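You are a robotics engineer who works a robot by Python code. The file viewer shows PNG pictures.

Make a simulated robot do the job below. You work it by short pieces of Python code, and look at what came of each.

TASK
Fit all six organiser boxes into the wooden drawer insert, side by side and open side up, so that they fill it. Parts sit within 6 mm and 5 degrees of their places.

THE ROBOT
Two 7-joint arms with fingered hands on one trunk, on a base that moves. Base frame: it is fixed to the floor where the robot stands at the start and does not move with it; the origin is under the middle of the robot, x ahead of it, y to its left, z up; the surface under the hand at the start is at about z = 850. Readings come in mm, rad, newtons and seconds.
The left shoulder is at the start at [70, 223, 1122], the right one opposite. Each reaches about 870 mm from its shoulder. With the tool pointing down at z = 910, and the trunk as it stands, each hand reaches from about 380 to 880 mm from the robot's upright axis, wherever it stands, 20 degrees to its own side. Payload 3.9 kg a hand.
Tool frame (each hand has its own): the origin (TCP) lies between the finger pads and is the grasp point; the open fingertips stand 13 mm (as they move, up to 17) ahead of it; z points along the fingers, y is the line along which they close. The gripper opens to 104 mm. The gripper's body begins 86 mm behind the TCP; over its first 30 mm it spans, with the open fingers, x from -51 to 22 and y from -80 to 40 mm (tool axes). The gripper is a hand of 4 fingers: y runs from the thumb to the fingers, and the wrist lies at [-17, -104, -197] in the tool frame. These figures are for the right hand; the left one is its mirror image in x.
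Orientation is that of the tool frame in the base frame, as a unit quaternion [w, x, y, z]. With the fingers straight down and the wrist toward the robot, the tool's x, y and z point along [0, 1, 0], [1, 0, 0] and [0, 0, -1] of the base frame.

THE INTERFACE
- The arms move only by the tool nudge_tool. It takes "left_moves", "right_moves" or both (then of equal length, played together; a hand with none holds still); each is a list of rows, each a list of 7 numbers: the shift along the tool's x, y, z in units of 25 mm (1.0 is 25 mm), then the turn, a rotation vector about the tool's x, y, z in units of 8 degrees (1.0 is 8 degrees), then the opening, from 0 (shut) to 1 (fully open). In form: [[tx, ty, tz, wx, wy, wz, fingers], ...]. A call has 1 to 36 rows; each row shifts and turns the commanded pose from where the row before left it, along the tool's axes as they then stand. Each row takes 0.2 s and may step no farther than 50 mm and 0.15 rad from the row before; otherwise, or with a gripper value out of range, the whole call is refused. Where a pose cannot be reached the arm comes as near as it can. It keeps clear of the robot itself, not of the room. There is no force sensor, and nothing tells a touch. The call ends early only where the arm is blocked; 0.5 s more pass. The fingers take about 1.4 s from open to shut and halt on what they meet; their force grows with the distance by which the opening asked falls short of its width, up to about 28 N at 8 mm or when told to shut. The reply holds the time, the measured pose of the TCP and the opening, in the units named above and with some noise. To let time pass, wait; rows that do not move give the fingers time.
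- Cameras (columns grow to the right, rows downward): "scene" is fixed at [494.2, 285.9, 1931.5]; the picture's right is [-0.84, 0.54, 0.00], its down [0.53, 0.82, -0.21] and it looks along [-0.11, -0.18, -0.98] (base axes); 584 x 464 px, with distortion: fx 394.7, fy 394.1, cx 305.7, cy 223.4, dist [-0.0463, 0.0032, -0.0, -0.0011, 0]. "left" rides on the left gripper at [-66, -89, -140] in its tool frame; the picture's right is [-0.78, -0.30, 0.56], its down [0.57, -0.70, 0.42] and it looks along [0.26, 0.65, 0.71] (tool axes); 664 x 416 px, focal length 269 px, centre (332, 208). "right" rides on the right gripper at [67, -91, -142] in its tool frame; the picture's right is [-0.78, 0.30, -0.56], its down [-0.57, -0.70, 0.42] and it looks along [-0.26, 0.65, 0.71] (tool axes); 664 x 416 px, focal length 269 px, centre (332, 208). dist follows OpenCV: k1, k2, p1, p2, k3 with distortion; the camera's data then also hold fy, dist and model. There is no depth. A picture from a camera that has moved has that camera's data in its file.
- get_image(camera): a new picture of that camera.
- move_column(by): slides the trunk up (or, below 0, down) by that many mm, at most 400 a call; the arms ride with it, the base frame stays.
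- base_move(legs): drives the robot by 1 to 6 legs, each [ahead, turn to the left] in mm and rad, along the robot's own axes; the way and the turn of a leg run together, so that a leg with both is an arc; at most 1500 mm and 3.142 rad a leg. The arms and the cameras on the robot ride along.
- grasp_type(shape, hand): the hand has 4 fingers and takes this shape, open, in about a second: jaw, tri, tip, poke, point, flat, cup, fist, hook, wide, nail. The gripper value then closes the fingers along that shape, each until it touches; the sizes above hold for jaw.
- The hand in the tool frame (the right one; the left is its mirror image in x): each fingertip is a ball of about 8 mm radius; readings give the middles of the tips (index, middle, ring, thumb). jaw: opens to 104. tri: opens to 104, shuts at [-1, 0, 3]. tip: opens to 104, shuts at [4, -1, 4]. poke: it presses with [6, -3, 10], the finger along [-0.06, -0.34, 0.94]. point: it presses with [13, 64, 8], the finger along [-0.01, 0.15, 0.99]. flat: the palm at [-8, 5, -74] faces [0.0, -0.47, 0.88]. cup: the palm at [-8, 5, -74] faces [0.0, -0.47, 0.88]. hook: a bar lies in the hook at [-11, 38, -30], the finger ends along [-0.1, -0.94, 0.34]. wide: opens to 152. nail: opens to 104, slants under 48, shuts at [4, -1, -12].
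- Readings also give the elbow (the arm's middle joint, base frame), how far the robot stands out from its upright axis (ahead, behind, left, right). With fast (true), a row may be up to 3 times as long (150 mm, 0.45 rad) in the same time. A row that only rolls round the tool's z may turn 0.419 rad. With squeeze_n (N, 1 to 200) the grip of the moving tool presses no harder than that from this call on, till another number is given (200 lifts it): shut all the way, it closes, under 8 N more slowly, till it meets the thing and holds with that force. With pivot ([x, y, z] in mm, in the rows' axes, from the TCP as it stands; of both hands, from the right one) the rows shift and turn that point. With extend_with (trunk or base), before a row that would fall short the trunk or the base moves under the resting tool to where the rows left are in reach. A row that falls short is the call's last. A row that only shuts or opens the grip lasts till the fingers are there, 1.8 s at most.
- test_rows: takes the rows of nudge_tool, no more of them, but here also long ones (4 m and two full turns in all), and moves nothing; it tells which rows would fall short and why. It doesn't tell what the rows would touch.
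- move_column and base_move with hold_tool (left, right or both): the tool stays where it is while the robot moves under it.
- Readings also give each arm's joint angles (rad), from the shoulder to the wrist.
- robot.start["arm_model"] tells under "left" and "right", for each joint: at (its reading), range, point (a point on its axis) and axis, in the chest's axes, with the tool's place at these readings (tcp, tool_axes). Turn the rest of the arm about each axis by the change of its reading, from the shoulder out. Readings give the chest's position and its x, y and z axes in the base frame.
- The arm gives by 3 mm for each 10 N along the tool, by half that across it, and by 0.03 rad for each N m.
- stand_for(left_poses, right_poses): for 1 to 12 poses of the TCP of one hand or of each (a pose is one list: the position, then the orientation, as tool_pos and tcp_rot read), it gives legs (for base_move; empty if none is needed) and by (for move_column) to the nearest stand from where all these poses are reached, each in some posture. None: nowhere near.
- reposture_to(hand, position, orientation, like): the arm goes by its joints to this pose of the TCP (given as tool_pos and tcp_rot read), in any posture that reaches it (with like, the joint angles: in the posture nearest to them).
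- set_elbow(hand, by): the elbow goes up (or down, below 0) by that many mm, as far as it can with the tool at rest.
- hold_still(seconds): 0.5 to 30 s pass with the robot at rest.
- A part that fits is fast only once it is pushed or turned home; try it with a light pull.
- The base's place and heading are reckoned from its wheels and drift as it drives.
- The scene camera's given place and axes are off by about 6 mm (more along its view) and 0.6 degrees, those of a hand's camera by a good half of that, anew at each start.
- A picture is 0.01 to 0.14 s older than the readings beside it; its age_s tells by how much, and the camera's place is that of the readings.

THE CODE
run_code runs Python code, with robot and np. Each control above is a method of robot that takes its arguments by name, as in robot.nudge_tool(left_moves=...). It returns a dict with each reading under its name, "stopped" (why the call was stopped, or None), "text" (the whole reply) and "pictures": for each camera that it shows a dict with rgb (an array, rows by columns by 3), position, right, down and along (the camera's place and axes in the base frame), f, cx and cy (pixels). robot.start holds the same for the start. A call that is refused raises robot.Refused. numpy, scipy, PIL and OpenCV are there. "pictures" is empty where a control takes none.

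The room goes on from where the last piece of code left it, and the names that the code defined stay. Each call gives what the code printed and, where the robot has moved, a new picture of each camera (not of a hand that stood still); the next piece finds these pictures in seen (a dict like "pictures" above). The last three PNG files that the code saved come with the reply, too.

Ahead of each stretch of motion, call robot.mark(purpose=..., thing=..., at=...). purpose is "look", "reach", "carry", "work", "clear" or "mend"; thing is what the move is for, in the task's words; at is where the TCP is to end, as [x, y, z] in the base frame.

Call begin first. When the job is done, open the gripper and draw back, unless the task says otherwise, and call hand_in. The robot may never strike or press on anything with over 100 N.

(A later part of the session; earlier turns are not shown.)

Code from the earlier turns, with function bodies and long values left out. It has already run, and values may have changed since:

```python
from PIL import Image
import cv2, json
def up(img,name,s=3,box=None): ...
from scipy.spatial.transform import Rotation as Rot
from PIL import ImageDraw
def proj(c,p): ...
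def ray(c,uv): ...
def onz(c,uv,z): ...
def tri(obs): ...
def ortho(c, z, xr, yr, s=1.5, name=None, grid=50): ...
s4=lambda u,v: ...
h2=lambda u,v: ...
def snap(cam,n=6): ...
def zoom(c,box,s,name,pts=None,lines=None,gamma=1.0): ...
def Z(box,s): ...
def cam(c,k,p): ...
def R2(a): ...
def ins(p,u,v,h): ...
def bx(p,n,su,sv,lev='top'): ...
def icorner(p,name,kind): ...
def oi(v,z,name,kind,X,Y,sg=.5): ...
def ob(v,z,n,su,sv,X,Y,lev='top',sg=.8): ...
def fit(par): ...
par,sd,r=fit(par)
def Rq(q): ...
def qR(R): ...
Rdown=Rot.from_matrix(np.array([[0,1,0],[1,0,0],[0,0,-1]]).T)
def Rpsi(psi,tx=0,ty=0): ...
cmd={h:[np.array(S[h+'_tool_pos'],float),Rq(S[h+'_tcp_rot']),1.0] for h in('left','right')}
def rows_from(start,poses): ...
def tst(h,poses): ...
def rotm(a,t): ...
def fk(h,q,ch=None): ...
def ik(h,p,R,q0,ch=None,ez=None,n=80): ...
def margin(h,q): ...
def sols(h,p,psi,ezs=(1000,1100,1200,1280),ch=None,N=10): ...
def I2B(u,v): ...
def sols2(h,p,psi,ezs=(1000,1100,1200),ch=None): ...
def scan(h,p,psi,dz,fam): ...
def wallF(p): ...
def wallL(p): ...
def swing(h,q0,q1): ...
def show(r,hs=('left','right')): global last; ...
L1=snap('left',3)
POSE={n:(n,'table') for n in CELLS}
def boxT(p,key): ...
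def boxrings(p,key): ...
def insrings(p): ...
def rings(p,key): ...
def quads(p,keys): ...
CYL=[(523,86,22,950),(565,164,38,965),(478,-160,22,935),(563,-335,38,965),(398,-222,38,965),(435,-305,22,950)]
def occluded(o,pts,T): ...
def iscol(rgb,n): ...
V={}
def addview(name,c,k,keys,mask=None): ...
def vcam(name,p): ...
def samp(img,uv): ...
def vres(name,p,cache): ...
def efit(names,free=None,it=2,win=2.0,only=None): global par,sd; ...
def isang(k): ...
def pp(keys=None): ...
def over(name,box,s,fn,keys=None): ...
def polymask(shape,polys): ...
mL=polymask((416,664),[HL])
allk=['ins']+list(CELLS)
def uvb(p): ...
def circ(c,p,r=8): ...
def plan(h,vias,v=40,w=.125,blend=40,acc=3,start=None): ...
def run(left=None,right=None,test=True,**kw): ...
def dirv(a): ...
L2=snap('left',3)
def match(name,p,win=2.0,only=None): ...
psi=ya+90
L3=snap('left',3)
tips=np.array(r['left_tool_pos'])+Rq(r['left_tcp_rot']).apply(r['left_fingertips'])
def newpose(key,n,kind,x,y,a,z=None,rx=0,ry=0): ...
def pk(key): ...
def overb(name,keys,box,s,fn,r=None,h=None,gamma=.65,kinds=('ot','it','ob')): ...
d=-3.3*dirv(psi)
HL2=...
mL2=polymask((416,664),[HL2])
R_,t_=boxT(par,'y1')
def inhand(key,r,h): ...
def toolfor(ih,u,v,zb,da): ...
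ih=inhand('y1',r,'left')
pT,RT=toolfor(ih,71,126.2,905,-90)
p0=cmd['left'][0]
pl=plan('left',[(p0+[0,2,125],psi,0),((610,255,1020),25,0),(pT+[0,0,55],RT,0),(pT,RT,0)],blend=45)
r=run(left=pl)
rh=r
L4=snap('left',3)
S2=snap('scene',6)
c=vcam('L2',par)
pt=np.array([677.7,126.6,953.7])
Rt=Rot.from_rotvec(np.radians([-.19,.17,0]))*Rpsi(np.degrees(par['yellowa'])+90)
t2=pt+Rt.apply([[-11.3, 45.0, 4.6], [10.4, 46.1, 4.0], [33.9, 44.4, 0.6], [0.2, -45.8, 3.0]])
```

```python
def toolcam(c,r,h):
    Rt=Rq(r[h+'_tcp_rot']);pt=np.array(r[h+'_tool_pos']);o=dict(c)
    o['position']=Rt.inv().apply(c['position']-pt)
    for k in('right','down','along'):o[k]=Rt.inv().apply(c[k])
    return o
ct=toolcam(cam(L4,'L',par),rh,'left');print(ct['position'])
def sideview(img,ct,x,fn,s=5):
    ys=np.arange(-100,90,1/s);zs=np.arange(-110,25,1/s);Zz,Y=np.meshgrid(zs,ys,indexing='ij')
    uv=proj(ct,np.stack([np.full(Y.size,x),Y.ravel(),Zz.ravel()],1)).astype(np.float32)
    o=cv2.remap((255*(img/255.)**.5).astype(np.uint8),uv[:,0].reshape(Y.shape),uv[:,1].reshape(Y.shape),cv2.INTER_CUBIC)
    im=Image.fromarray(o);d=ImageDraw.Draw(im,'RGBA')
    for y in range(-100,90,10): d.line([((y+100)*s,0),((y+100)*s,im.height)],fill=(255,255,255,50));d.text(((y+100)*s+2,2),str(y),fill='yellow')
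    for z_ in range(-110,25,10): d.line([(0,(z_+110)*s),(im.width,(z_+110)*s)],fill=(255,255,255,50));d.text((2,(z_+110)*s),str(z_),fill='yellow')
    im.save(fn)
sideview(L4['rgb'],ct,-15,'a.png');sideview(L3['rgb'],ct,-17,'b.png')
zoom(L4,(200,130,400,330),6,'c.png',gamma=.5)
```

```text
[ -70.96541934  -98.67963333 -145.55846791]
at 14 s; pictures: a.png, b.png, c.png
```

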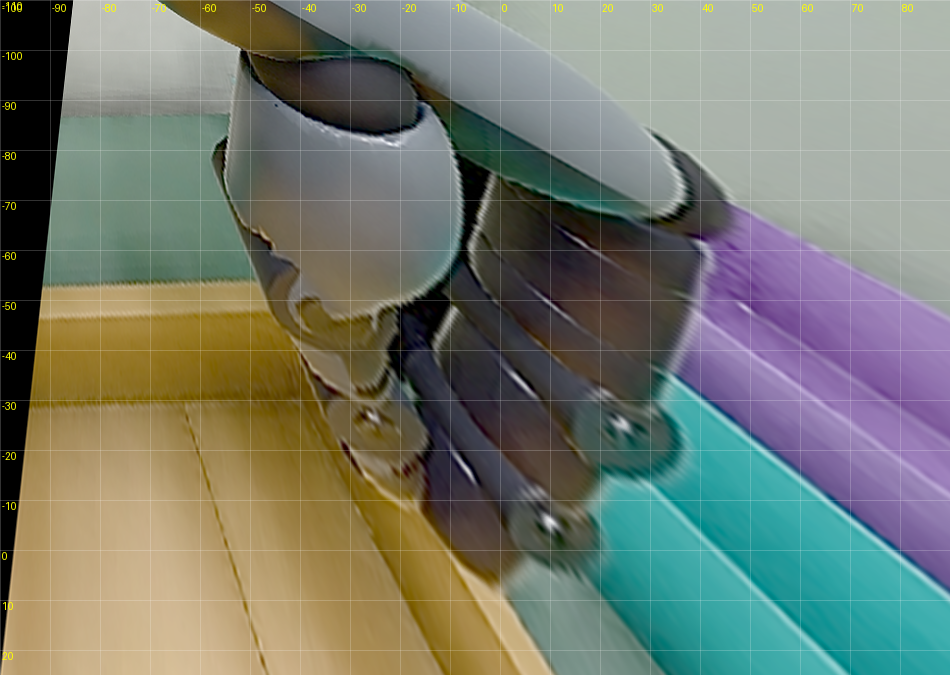

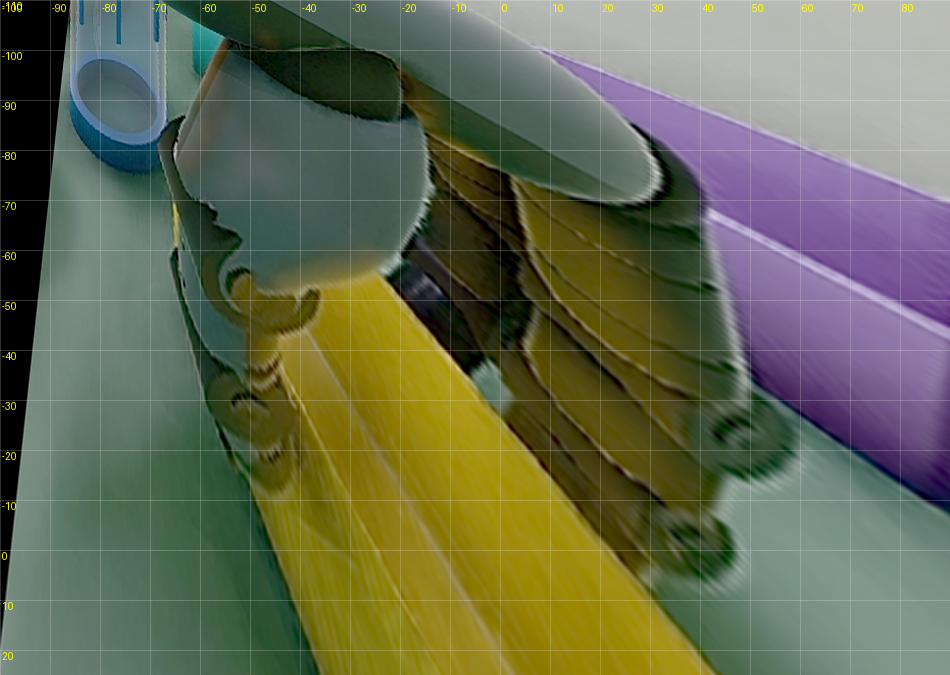

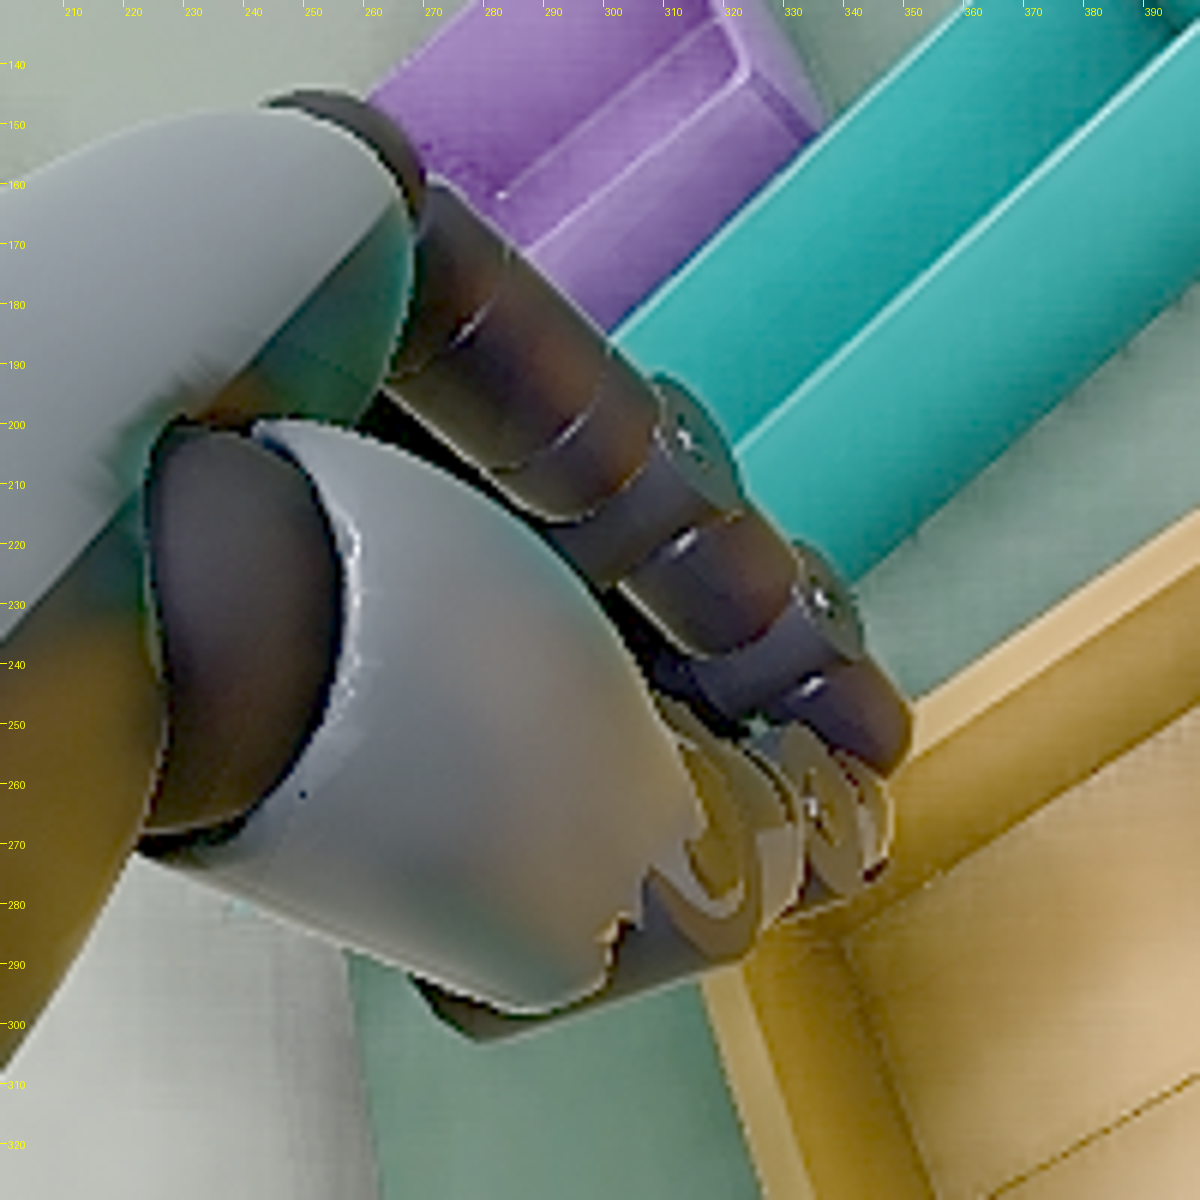

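```python
noY=[k for k in allk if k!='yellow']
HL4=[(0,190),(85,210),(180,165),(250,140),(275,155),(325,195),(356,245),(353,280),(325,295),(280,310),(225,280),(140,380),(130,416),(0,416)]
mL4=polymask((416,664),[HL4])
CYL[0]=(524,84,22,946);CYL[1]=(571,157,31,960)
addview('L4',L4,'L',noY,mL4)
efit(['L4'],[f'L4_{i}' for i in range(6)],it=1,win=4)
efit(list(V),it=2,win=2.5);pp()
over('L4',(240,0,664,416),3,'a.png')
cS=vcam('S0',par);z=Z((190,205),11)
top=np.array([onz(cS,z(*q),par['z0']+48.5) for q in [(273,322),(490,316),(475,733),(255,728)]]);print(top.round(1),top.mean(0))
print([onz(cS,z(*q),par['z0']+2).round(1) for q in [(526,365),(510,738)]])
z=Z((400,0),6);c4=vcam('L4',par)
e=np.array([onz(c4,z(*q),par['z0']) for q in [(575,316),(640,288),(780,208),(915,134)]]);print(e.round(1),np.degrees(np.arctan2(*(e[0]-e[-1])[1::-1])))
print('glass',onz(cS,(257.8,283.8),par['z0']+10),'can',onz(cS,(254.1,246.6),946))
sideview(L1['rgb'],ct,-11,'b.png');sideview(L2['rgb'],ct,-11,'c.png')
```

```text
n {'L4': 168} med [0.58]
n {'S0': 199, 'S1': 153, 'L0': 256, 'R0': 116, 'L1': 135, 'L2': 46, 'L3': 37, 'L4': 152} med [0.4, 0.42, 0.21, 0.28, 0.31, 0.25, 0.26, 0.27]
z0 849.88±2.07 | ix 396.66±1.04 | iy 257.87±1.02 | ia -15.03±0.15 | Li 353.15±0.98 | Wi 202.55±0.57 | t 7.68±0.09 | hi 39.98±1.01 | hf 2.47±1.07 | ny1 76.30±0.28 | ny2 25.04±0.33 | nx 50.53±0.22 | cell 50.20±0.19 | gap 1.12±0.31 | hb 49.51±1.00 | wt 2.72±0.24 | whitex 601.36±1.49 | whitey -140.62±1.40 | whitea -11.98±0.21 | purplex 725.94±0.77 | purpley 326.70±0.85 | purplea -16.59±0.50 | tealx 618.97±0.78 | tealy 356.65±0.87 | teala -8.03±0.23 | orangex 347.43±1.49 | orangey -21.80±1.42 | orangea 4.33±0.33 | pinkx 532.85±1.80 | pinky -254.34±1.74 | pinka -11.34±0.28 | yellowx 679.74±0.94 | yellowy 123.64±0.92 | yellowa -30.79±0.32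 | S0 -1.84±3.24 | S1 -1.00±3.33 | S2 7.99±3.00 | S3 0.13±0.17 | S4 -0.09±0.18 | S5 0.16±0.15 | L0 1.93±1.42 | L1 -0.03±1.27 | L2 -11.77±1.80 | L3 -0.02±0.13 | L4 -0.13±0.11 | L5 -0.08±0.13 | R0 -1.82±1.89 | R1 -0.62±1.72 | R2 -6.13±2.31 | R3 0.16±0.21 | R4 -0.27±0.20 | R5 0.31±0.17 | tp 1.06±0.47 | whiteh 0.18±0.34 | purpleh 0.11±0.34 | tealh -0.20±0.33 | orangeh -0.17±0.38 | pinkh 0.24±0.38 | yellowh -0.15±0.32 | y1x 678.05±1.03 | y1y 121.08±1.01 | y1a -29.84±0.59
[[595.3 -12.6 898.4]
 [550.4  14.5 898.4]
 [604.3  99.1 898.4]
 [647.7  70.  898.4]] [599.43147286  42.73398771 898.37516898]
[array([551.7,  18. , 851.9]), array([602.7,  96.4, 851.9])]
[[600.4  90.7 849.9]
 [593.2  82.9 849.9]
 [581.5  63.  849.9]
 [570.5  45.6 849.9]] 56.49379893190394
glass [568.93649412 157.59617666 859.87516898] can [522.71742293  83.53123883 946.        ]
at 14 s; pictures: a.png, b.png, c.png
```

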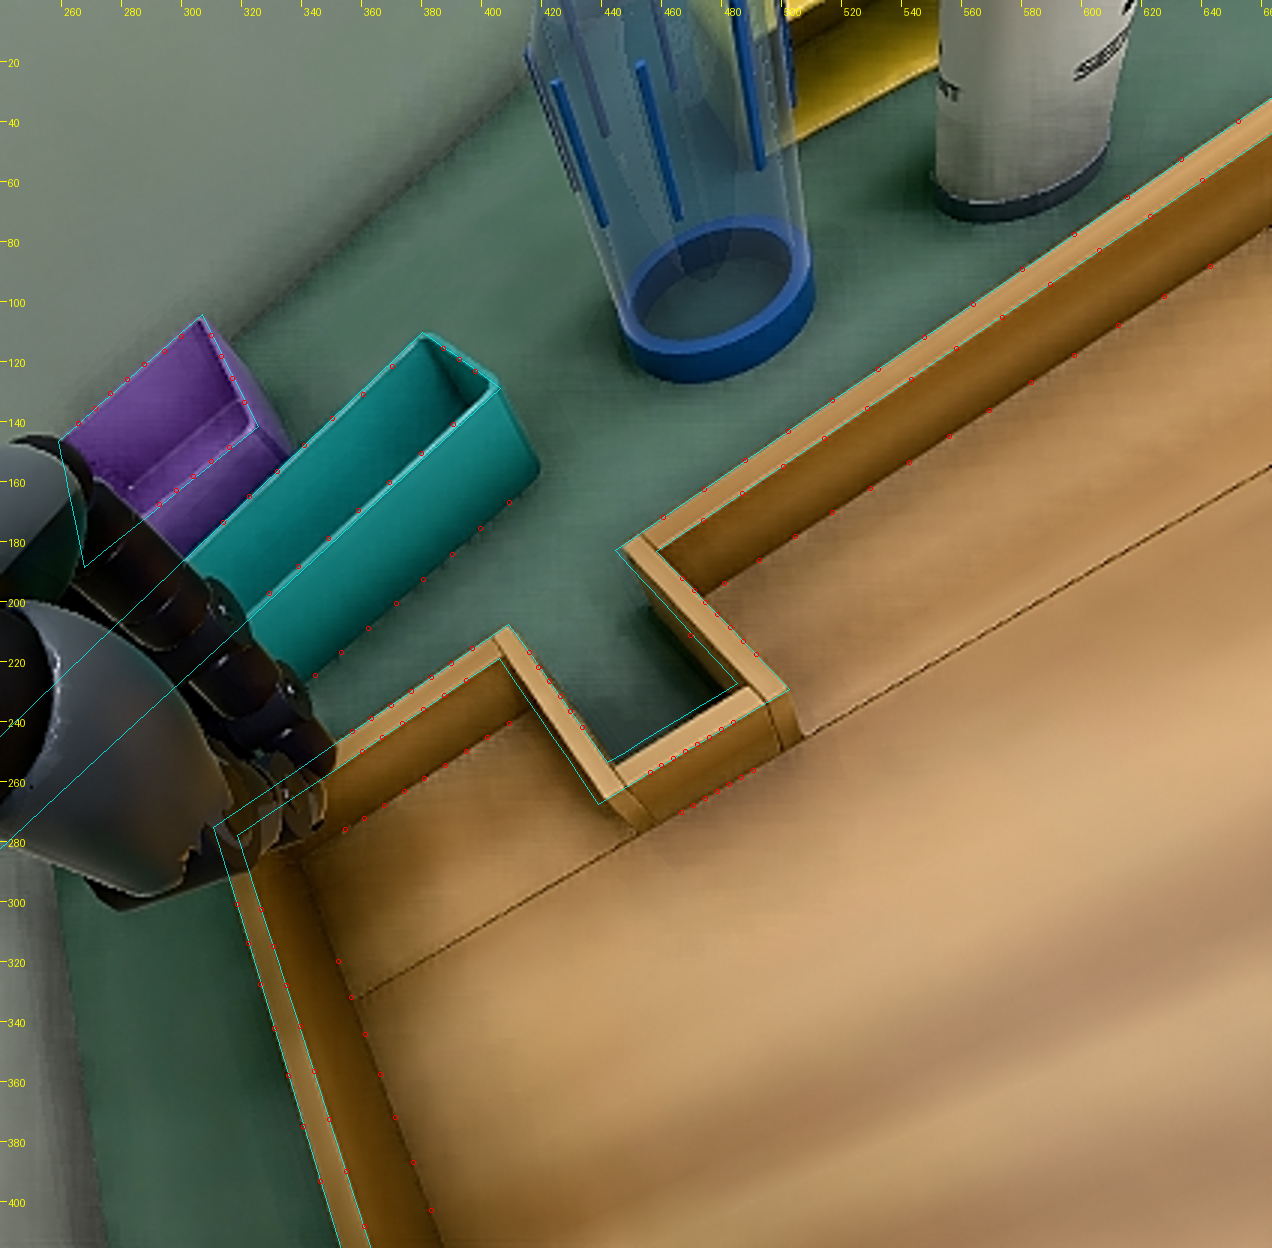

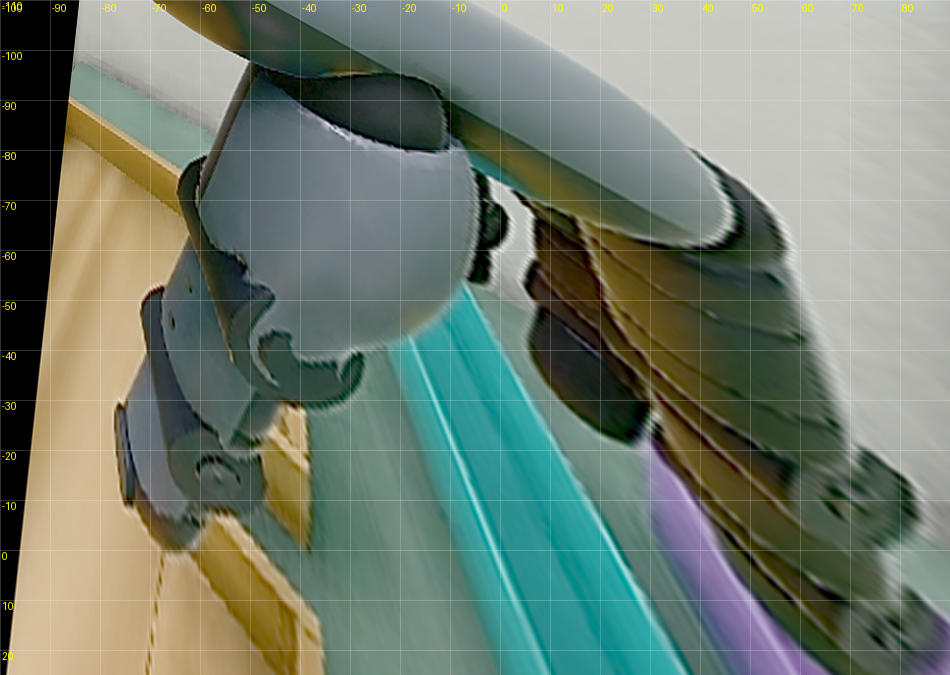

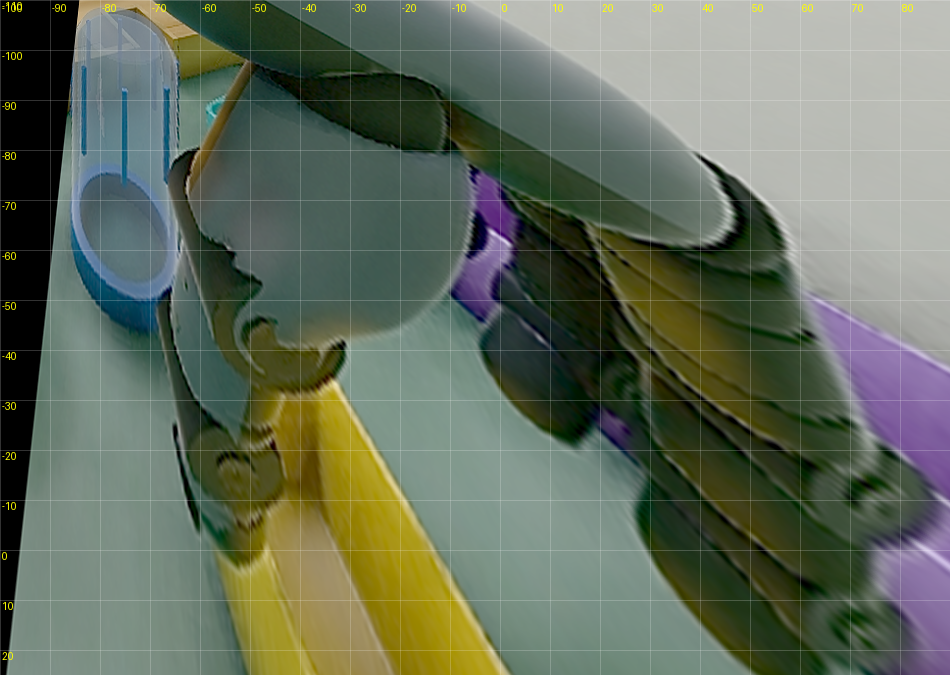

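```python
par['tn']=6.0;par['ny1']-=1.5
def icorner(p,name,kind):
    W,Lh,t,tn=p['Wi']/2,p['Li']/2,p['t'],p['tn']
    d={'FR':(W,-Lh,t,-t),'NR':(-W,-Lh,-t,-t),'FL':(W,Lh,t,t),'NL':(-W,Lh,-t,t),
       'nFR':(W,p['ny2'],t,tn),'nNR':(p['nx'],p['ny2'],tn,tn),'nNL':(p['nx'],p['ny1'],tn,-tn),'nFL':(W,p['ny1'],t,-tn)}[name]
    o=1 if kind[0]=='o' else 0
    h={'t':p['hi'],'f':p['hf'],'b':0}[kind[1]]
    return ins(p,d[0]+o*d[2],d[1]+o*d[3],h)
efit(list(V),it=2,win=2.5);pp(['z0','ix','iy','ia','Li','Wi','t','tn','hi','hf','ny1','ny2','nx','cell','gap','hb','wt','tp'])
fdir=dirv(-33);ldir=dirv(57);op=np.array([577.4,56.8,0]);piv=op+49.5*fdir+14*ldir+[0,0,850]
def thumbTCP(x,z,w): return piv+(x+w/2+8.3)*fdir+[0,0,z+3]
h0=thumbTCP(-61,85,66);print(h0)
robot.mark(purpose='mend',thing='yellow organiser box',at=list(thumbTCP(-61,33,66)))
pl=plan('left',[((520,325,1015),-18,.2),(h0+[0,8,80],-33,.6),(h0,-33,66/104)],blend=45)
r=run(left=pl)
L5=snap('left',3)
POSE['y2']=('yellow','free')
c=cam(L5,'L',par)
# fallen box outline
pts=lambda f,l,z: op+f*fdir+l*ldir+[0,0,850+z]
Ls=[proj(c,[pts(f,l,z) for l,z in[(-49.5,0),(49.5,0),(49.5,49),(-49.5,49),(-49.5,0)]]) for f in(0,49.5)]
tips=np.array(r['left_tool_pos'])+Rq(r['left_tcp_rot']).apply(r['left_fingertips'])
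zoom(L5,(240,140,520,416),4,'a.png',None,Ls+[circ(c,t) for t in tips],gamma=.7)
```

```text
n {'S0': 197, 'S1': 148, 'L0': 255, 'R0': 115, 'L1': 133, 'L2': 45, 'L3': 37, 'L4': 171} med [0.37, 0.38, 0.2, 0.29, 0.25, 0.18, 0.24, 0.17]
z0 850.37±2.05 | ix 396.58±1.04 | iy 258.52±1.01 | ia -15.03±0.15 | Li 352.41±0.94 | Wi 202.06±0.53 | t 7.71±0.09 | tn 5.78±0.13 | hi 40.35±0.97 | hf 3.12±1.02 | ny1 74.75±0.24 | ny2 25.63±0.22 | nx 50.83±0.20 | cell 50.04±0.19 | gap 1.06±0.31 | hb 49.44±0.99 | wt 2.72±0.24 | tp 1.09±0.47
[610.01732941  52.31114471 938.        ]
stopped None t 16.7 chest [0.0, -0.2, 1123.0]
left [610.7  53.3 938.5] err [0.7 1.  0.5] [-0.11  0.2  -0.03] grip 64.6 q [1.407, 1.077, -1.379, 1.946, 1.18, -0.892, 0.763] elbow [314.3, 404.7, 1164.9]
tips [[-10.1, 40.5, 4.4], [10.8, 40.7, 4.0], [32.4, 40.9, 0.3], [1.1, -42.2, 2.6]]
left [5.68434189e-14 7.10542736e-15 0.00000000e+00] [0. 0. 0.]
at 17 s; pictures: scene, left, a.png
```

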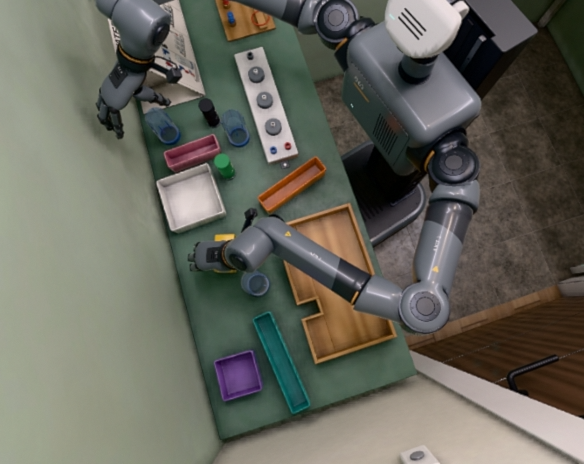

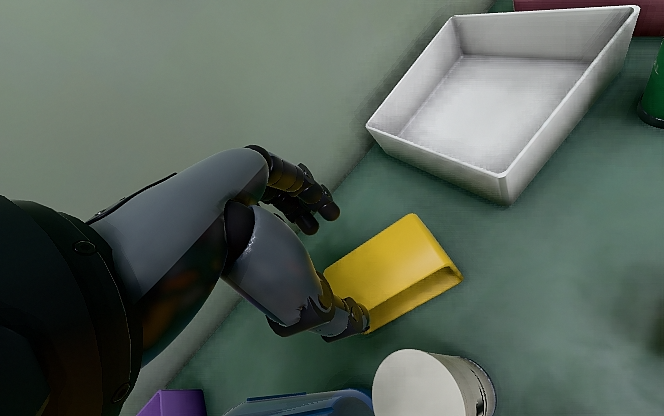

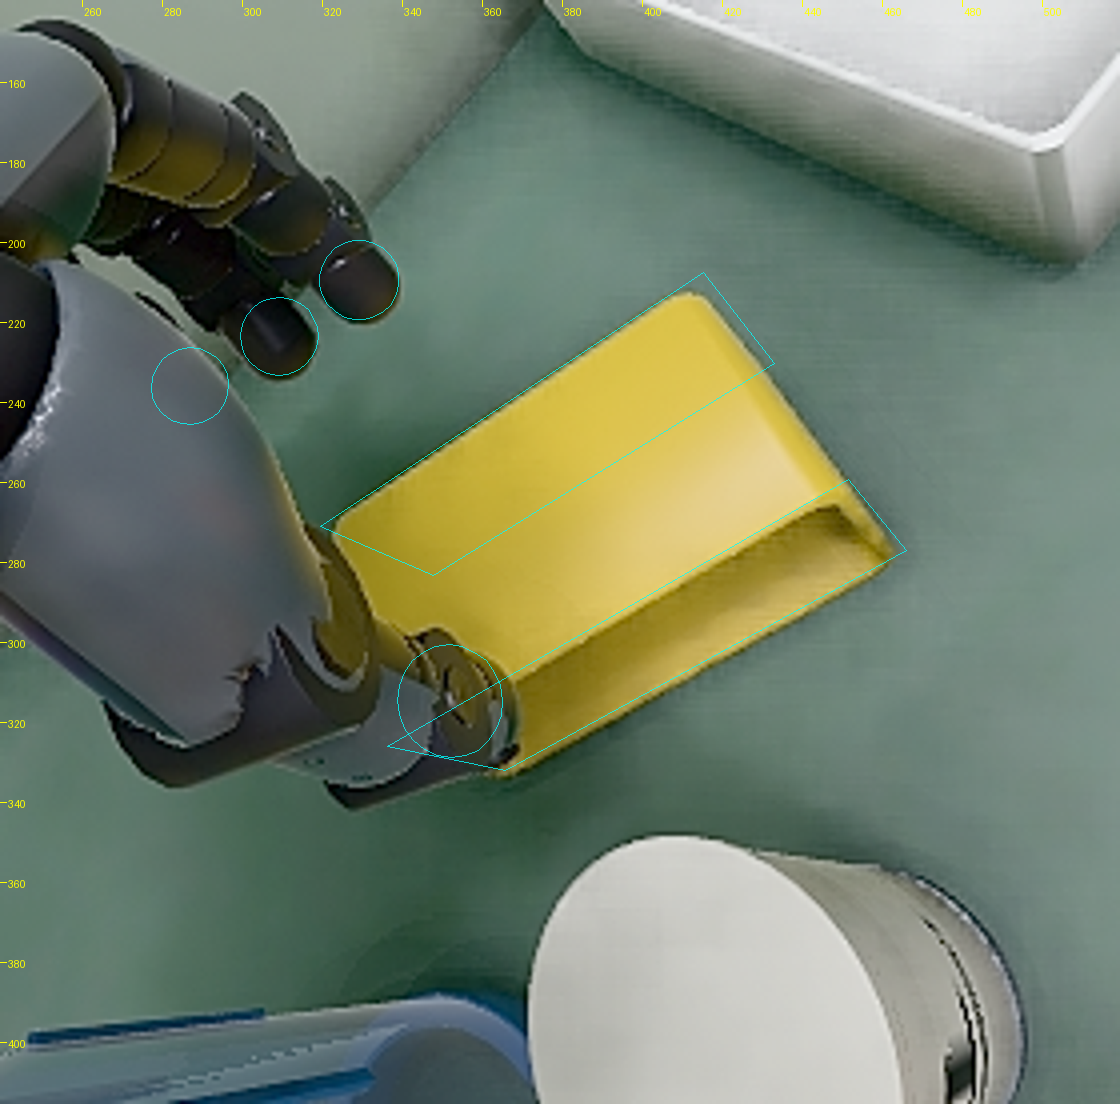

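```python
Rp=Rpsi(-33)
pl=plan('left',[(thumbTCP(-60,33,65),-33,66/104)],v=22)
pl.append((thumbTCP(-54,33,65),Rp,66/104))
for th in np.linspace(0,58,9)[1:]:
    a=np.radians(147.5-th);rad=61.5+3.5*th/58;w=65-18*th/58
    pl.append((thumbTCP(rad*np.cos(a),rad*np.sin(a),w),Rp,(w+1)/104))
print(len(pl),pl[-1][0],wallF(pl[-1][0]+55*fdir+43*ldir))
r=run(left=pl)
L6=snap('left',3);S3=snap('scene',4)
zoom(L6,(240,100,520,376),4,'a.png',gamma=.7)
```

```text
14 [653.68457842  23.95330163 917.997525  ] 19.806716658034023
stopped None t 19.9 chest [-0.0, -1.4, 1119.4]
left [653.2  22.9 918.8] err [-0.5 -1.1  0.8] [-0.11  0.2  -0.03] grip 48.1 q [1.429, 0.897, -1.408, 1.719, 1.196, -0.866, 0.71] elbow [346.0, 360.6, 1147.5]
tips [[-10.0, 31.2, 4.0], [11.7, 32.1, 3.9], [31.5, 32.3, 1.6], [-0.2, -32.0, 2.5]]
left [0. 0. 0.] [0. 0. 0.]
scene [0. 0. 0.] [0. 0. 0.]
at 20 s; pictures: scene, left, a.png
```

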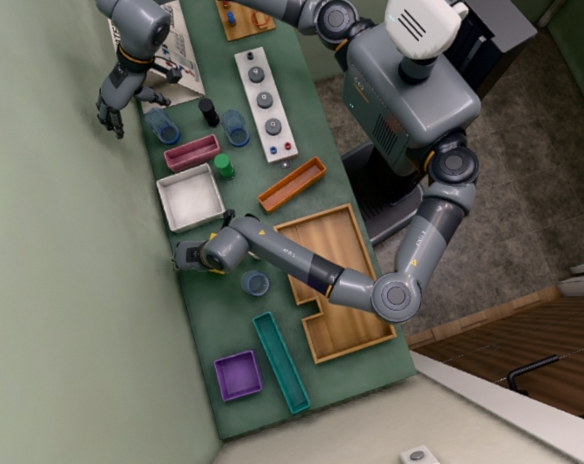

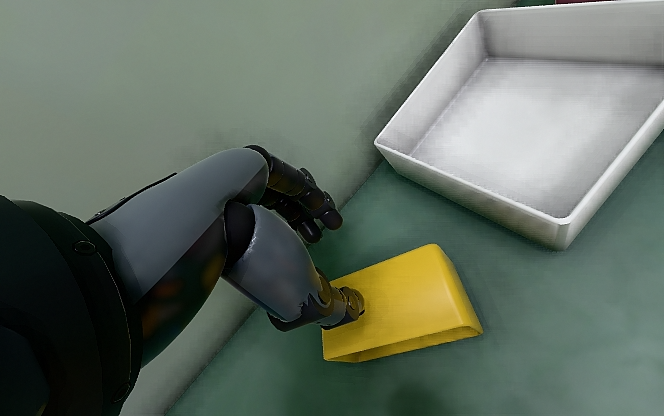

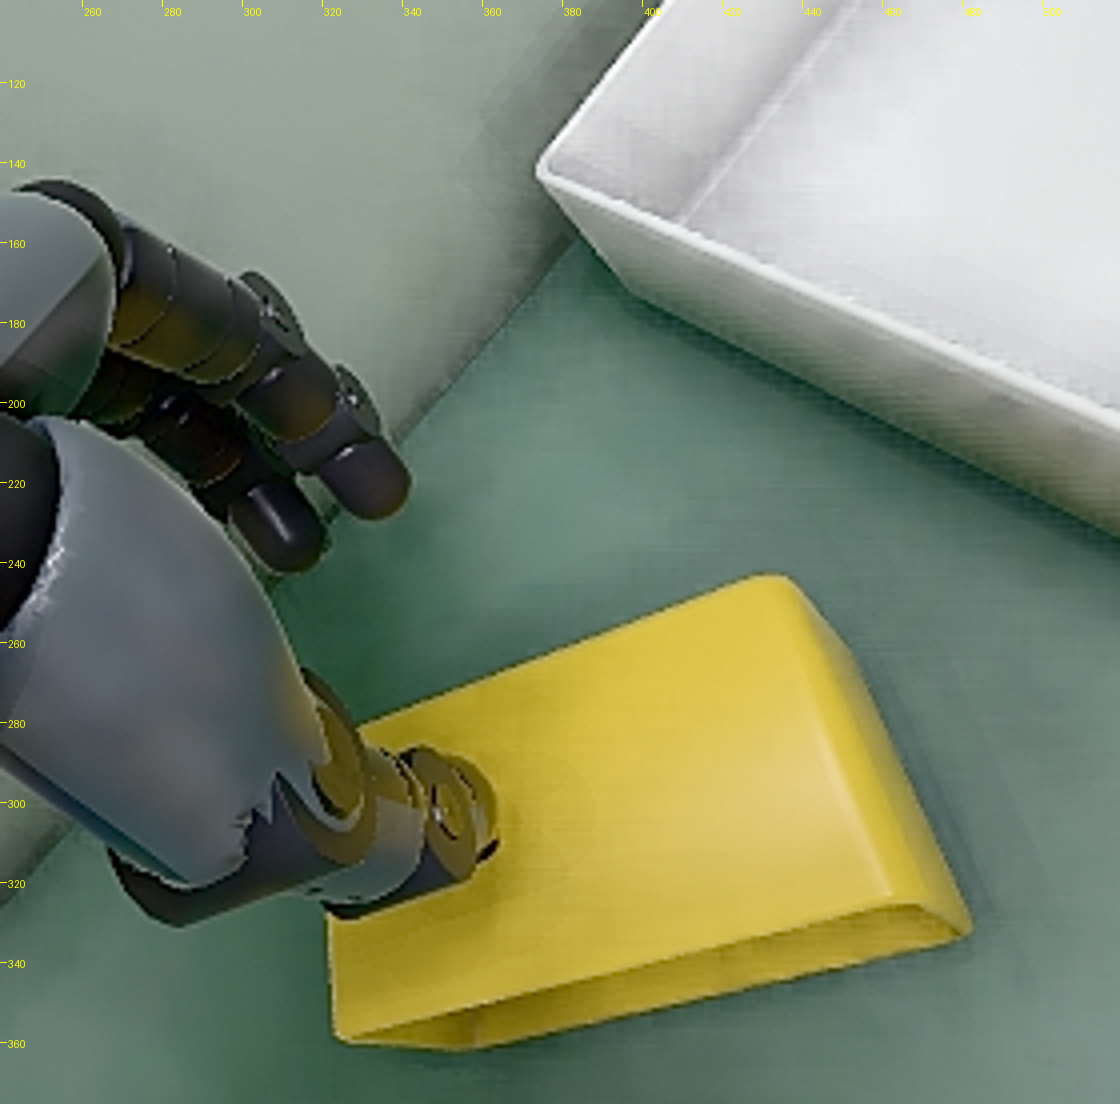

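```python
r6=r
# side-lying box model: box z -> opening direction
def sideT(x,y,a):  # x,y: centre of opening; a: forward direction (opening -> bottom)
    f=dirv(a);l=dirv(a+90);R=np.stack([l,np.cross(-f,l),-f],1);return R,np.array([x,y,par['z0']+24.4])+f*par['hb']
_boxT=boxT
def boxT(p,key):
    n,kind=POSE[key]
    if kind=='side': return sideT(p[key+'x'],p[key+'y'],np.degrees(p[key+'a']))
    return _boxT(p,key)
del POSE['y2']
c6=cam(L6,'L',par);z=Z((240,100),4)
q=np.array([onz(c6,z(*a),zz) for a,zz in [((345,1038),899),((900,901),899),((480,1050),850.5),((960,936),850.5),((362,724),898),((755,575),898)]]);print(q.round(1))
for i in(0,2,4): print(np.degrees(np.arctan2(*(q[i]-q[i+1])[1::-1])))
m=q[:4].mean(0);newpose('y3','yellow','side',m[0],m[1],np.radians(-47));newpose('y2','yellow','side',op[0]-.5,op[1]+1,np.radians(-33))
addview('L5',L5,'L',noY+['y2'],mL|mL2);addview('L6',L6,'L',noY+['y3'],mL|mL2)
for n in('L5','L6'): efit([n],[f'{n}_{i}' for i in range(6)],it=1,win=4,only=['white'])
efit(['L6'],pk('y3'),it=3,win=4,only=['y3']);pp(pk('y3'))
efit(['L5'],pk('y2'),it=3,win=3,only=['y2']);pp(pk('y2'))
overb('L6',['y3','white'],(280,0,664,400),3,'a.png',r6,'left')
zoom(S3,(150,150,320,320),6,'b.png')
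```

```text
[[629.1  82.1 899. ]
 [565.7  17.3 899. ]
 [629.6  83.7 850.5]
 [565.7  17.5 850.5]
 [658.   38.9 898. ]
 [603.5 -16.4 898. ]]
45.619481358376355
46.024158521759055
45.402152539597
n {'L5': 70} med [0.57]
n {'L6': 56} med [0.25]
n {'L6': 24} med [1.12]
y3x 599.21±0.55 | y3y 49.63±0.45 | y3a -45.94±0.60
n {'L5': 36} med [0.92]
y2x 577.70±0.23 | y2y 56.91±0.28 | y2a -32.32±0.36
at 20 s; pictures: a.png, b.png
```

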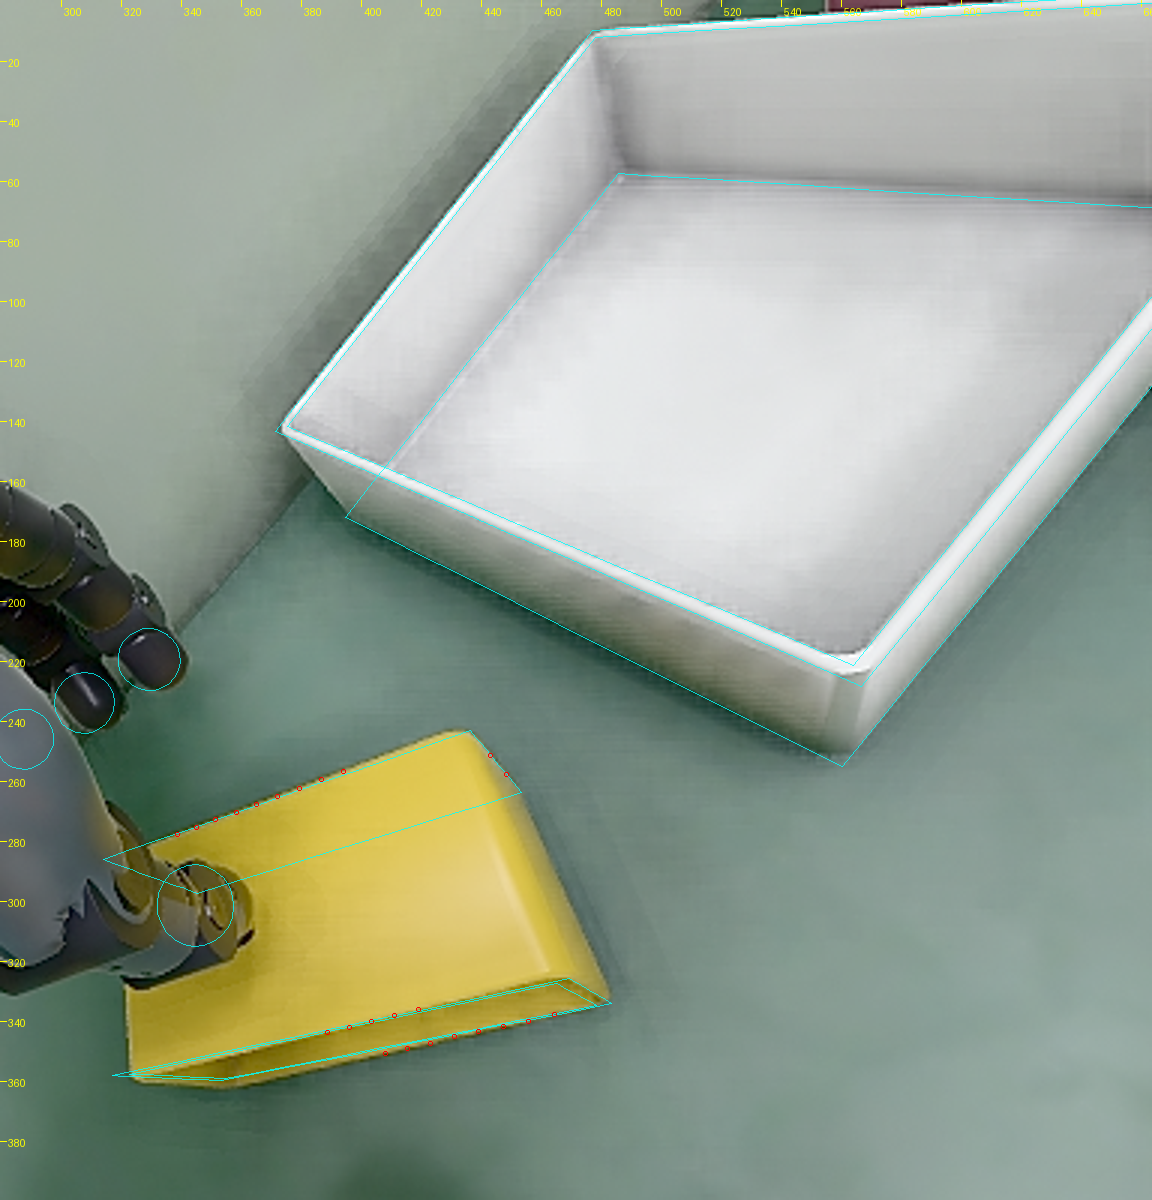

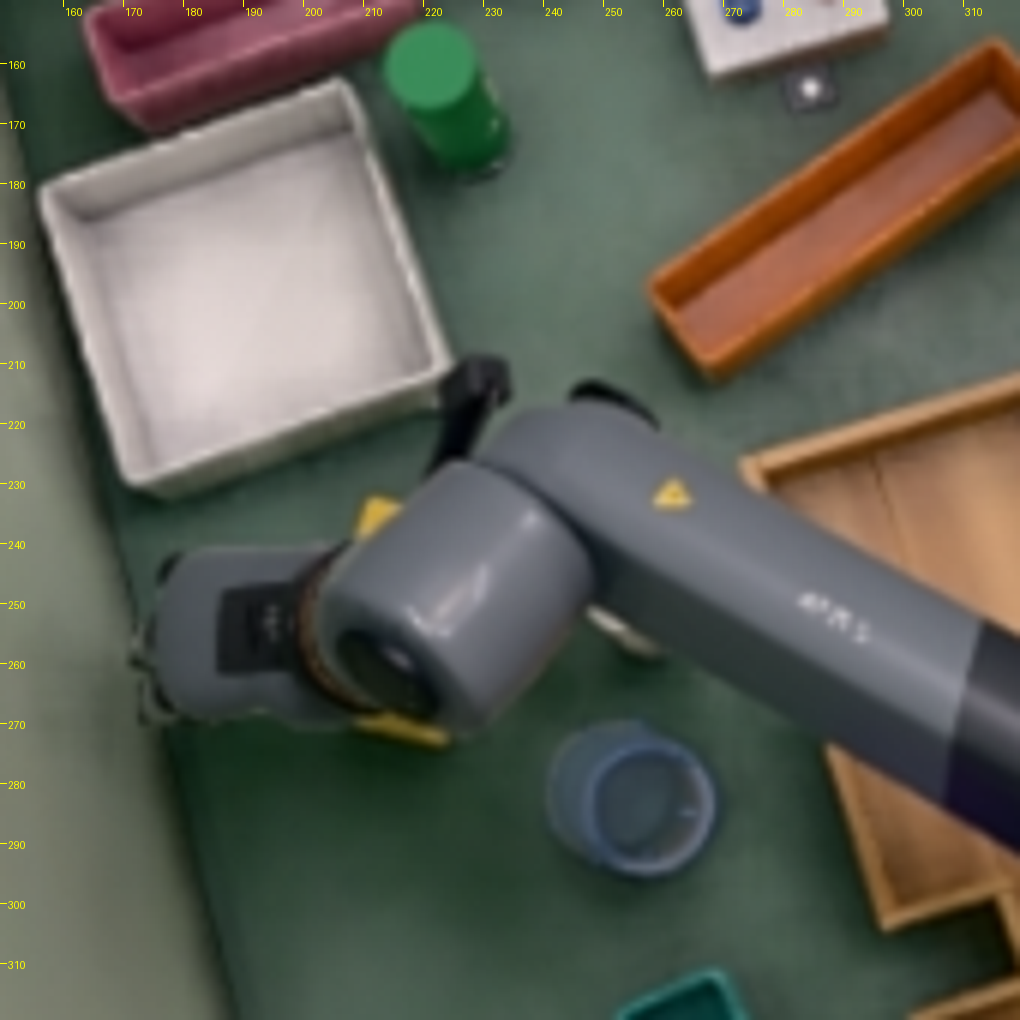

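```python
def hc(c,x,y,z,r):
    t=np.linspace(0,6.29,40);return proj(c,np.c_[x+r*np.cos(t),y+r*np.sin(t),np.full(40,z)])
for nm,box,fn in(('L0',(350,135,490,230),'a.png'),('L1',(385,185,560,315),'b.png')):
    c=vcam(nm,par)
    zoom(V[nm]['c'],box,7,fn,None,[hc(c,569,157.6,850.5,31),hc(c,569,157.6,955,27),hc(c,569,157.6,970,27),hc(c,522.7,83.5,946,21),hc(c,522.7,83.5,851,21)],gamma=.7)
```

```text
at 20 s; pictures: a.png, b.png
```

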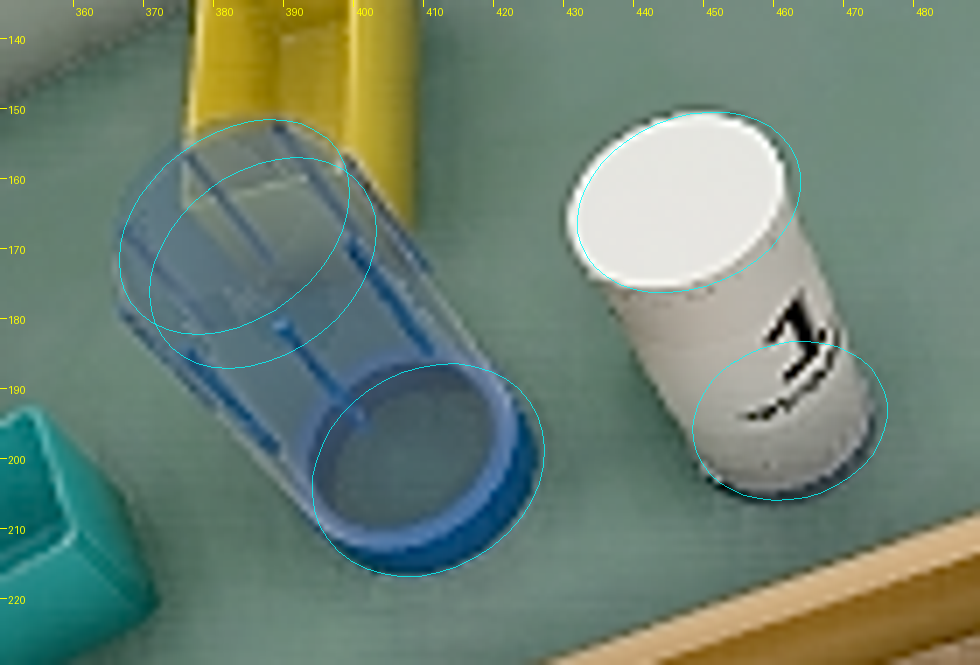

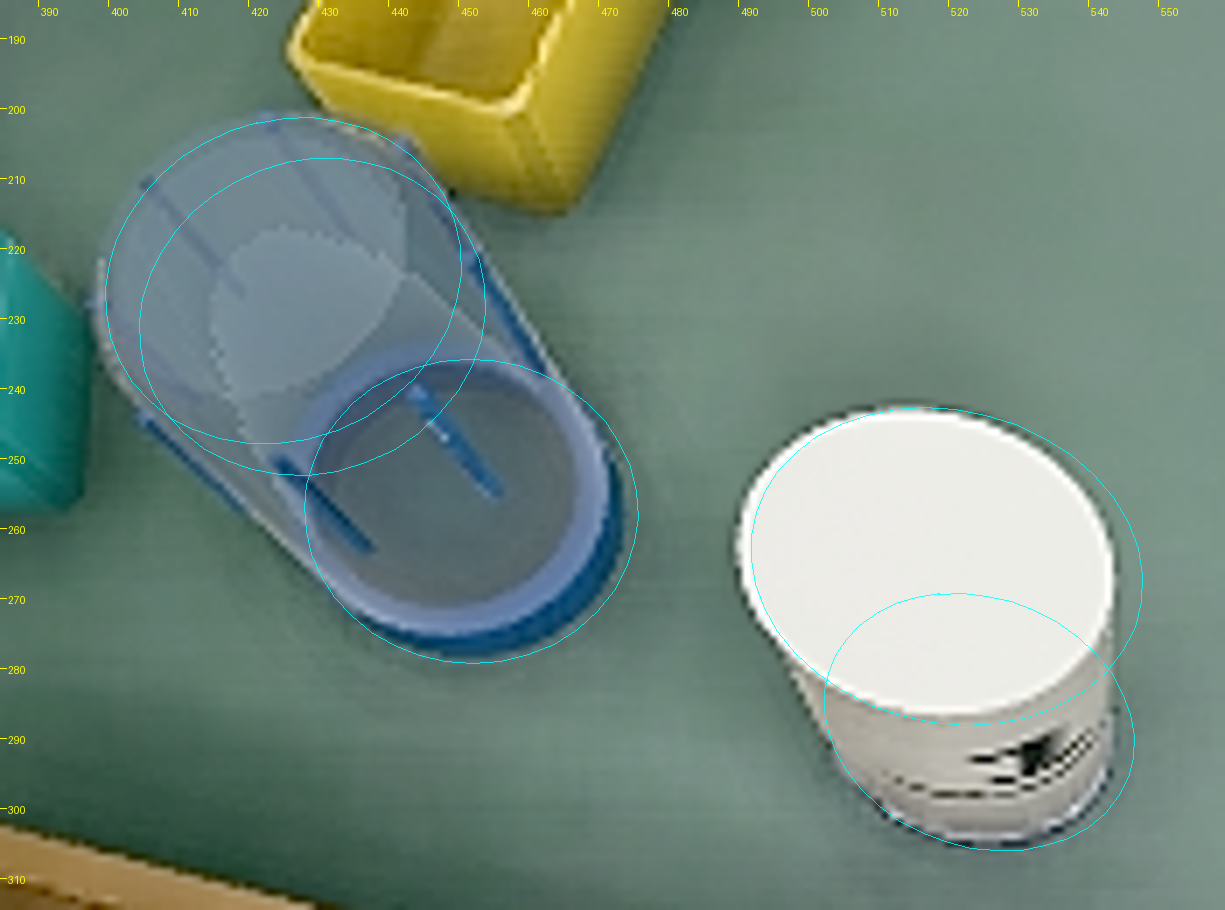

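```python
CYL[1]=(569,158.5,30,970);CYL[0]=(523,85,21,946)
fa=-44.3;fdir=dirv(fa);ldir=dirv(fa+90);op=np.array([597.5,50,0]);piv=op+49.5*fdir+11*ldir+[0,0,850]
Rh=Rpsi(fa,-20)
def tT(x,z,w): return (piv+x*fdir+[0,0,z]-Rh.apply([.3,-(w/2+8.3),2.7]),Rh,(w+.5)/104)
robot.mark(purpose='mend',thing='yellow organiser box',at=list(tT(-39,28,58)[0]))
pl=plan('left',[tT(-59,72,58),tT(-59,40,58),tT(-56,28,58),tT(-40,28,58)],v=16,w=.09,blend=10,acc=2)
print(len(pl))
r=run(left=pl)
L7=snap('left',3)
addview('L7',L7,'L',noY+['y3'],mL|mL2)
overb('L7',['y3'],(240,120,560,416),4,'a.png',r,'left')
```

```text
9
stopped None t 22.1 chest [-0.1, 0.1, 1126.2]
left [636.2  27.3 892.8] err [ 0.   0.1 -0.5] [ 0.1   0.09 -0.06] grip 57.5 q [1.105, 1.042, -1.328, 1.88, 0.733, -0.435, 0.756] elbow [299.1, 415.5, 1095.0]
tips [[-9.7, 36.7, 4.6], [11.1, 37.2, 4.4], [33.5, 37.9, 0.7], [-0.1, -36.8, 3.6]]
left [0. 0. 0.] [0.00000000e+00 0.00000000e+00 5.55111512e-17]
at 22 s; pictures: scene, left, a.png
```

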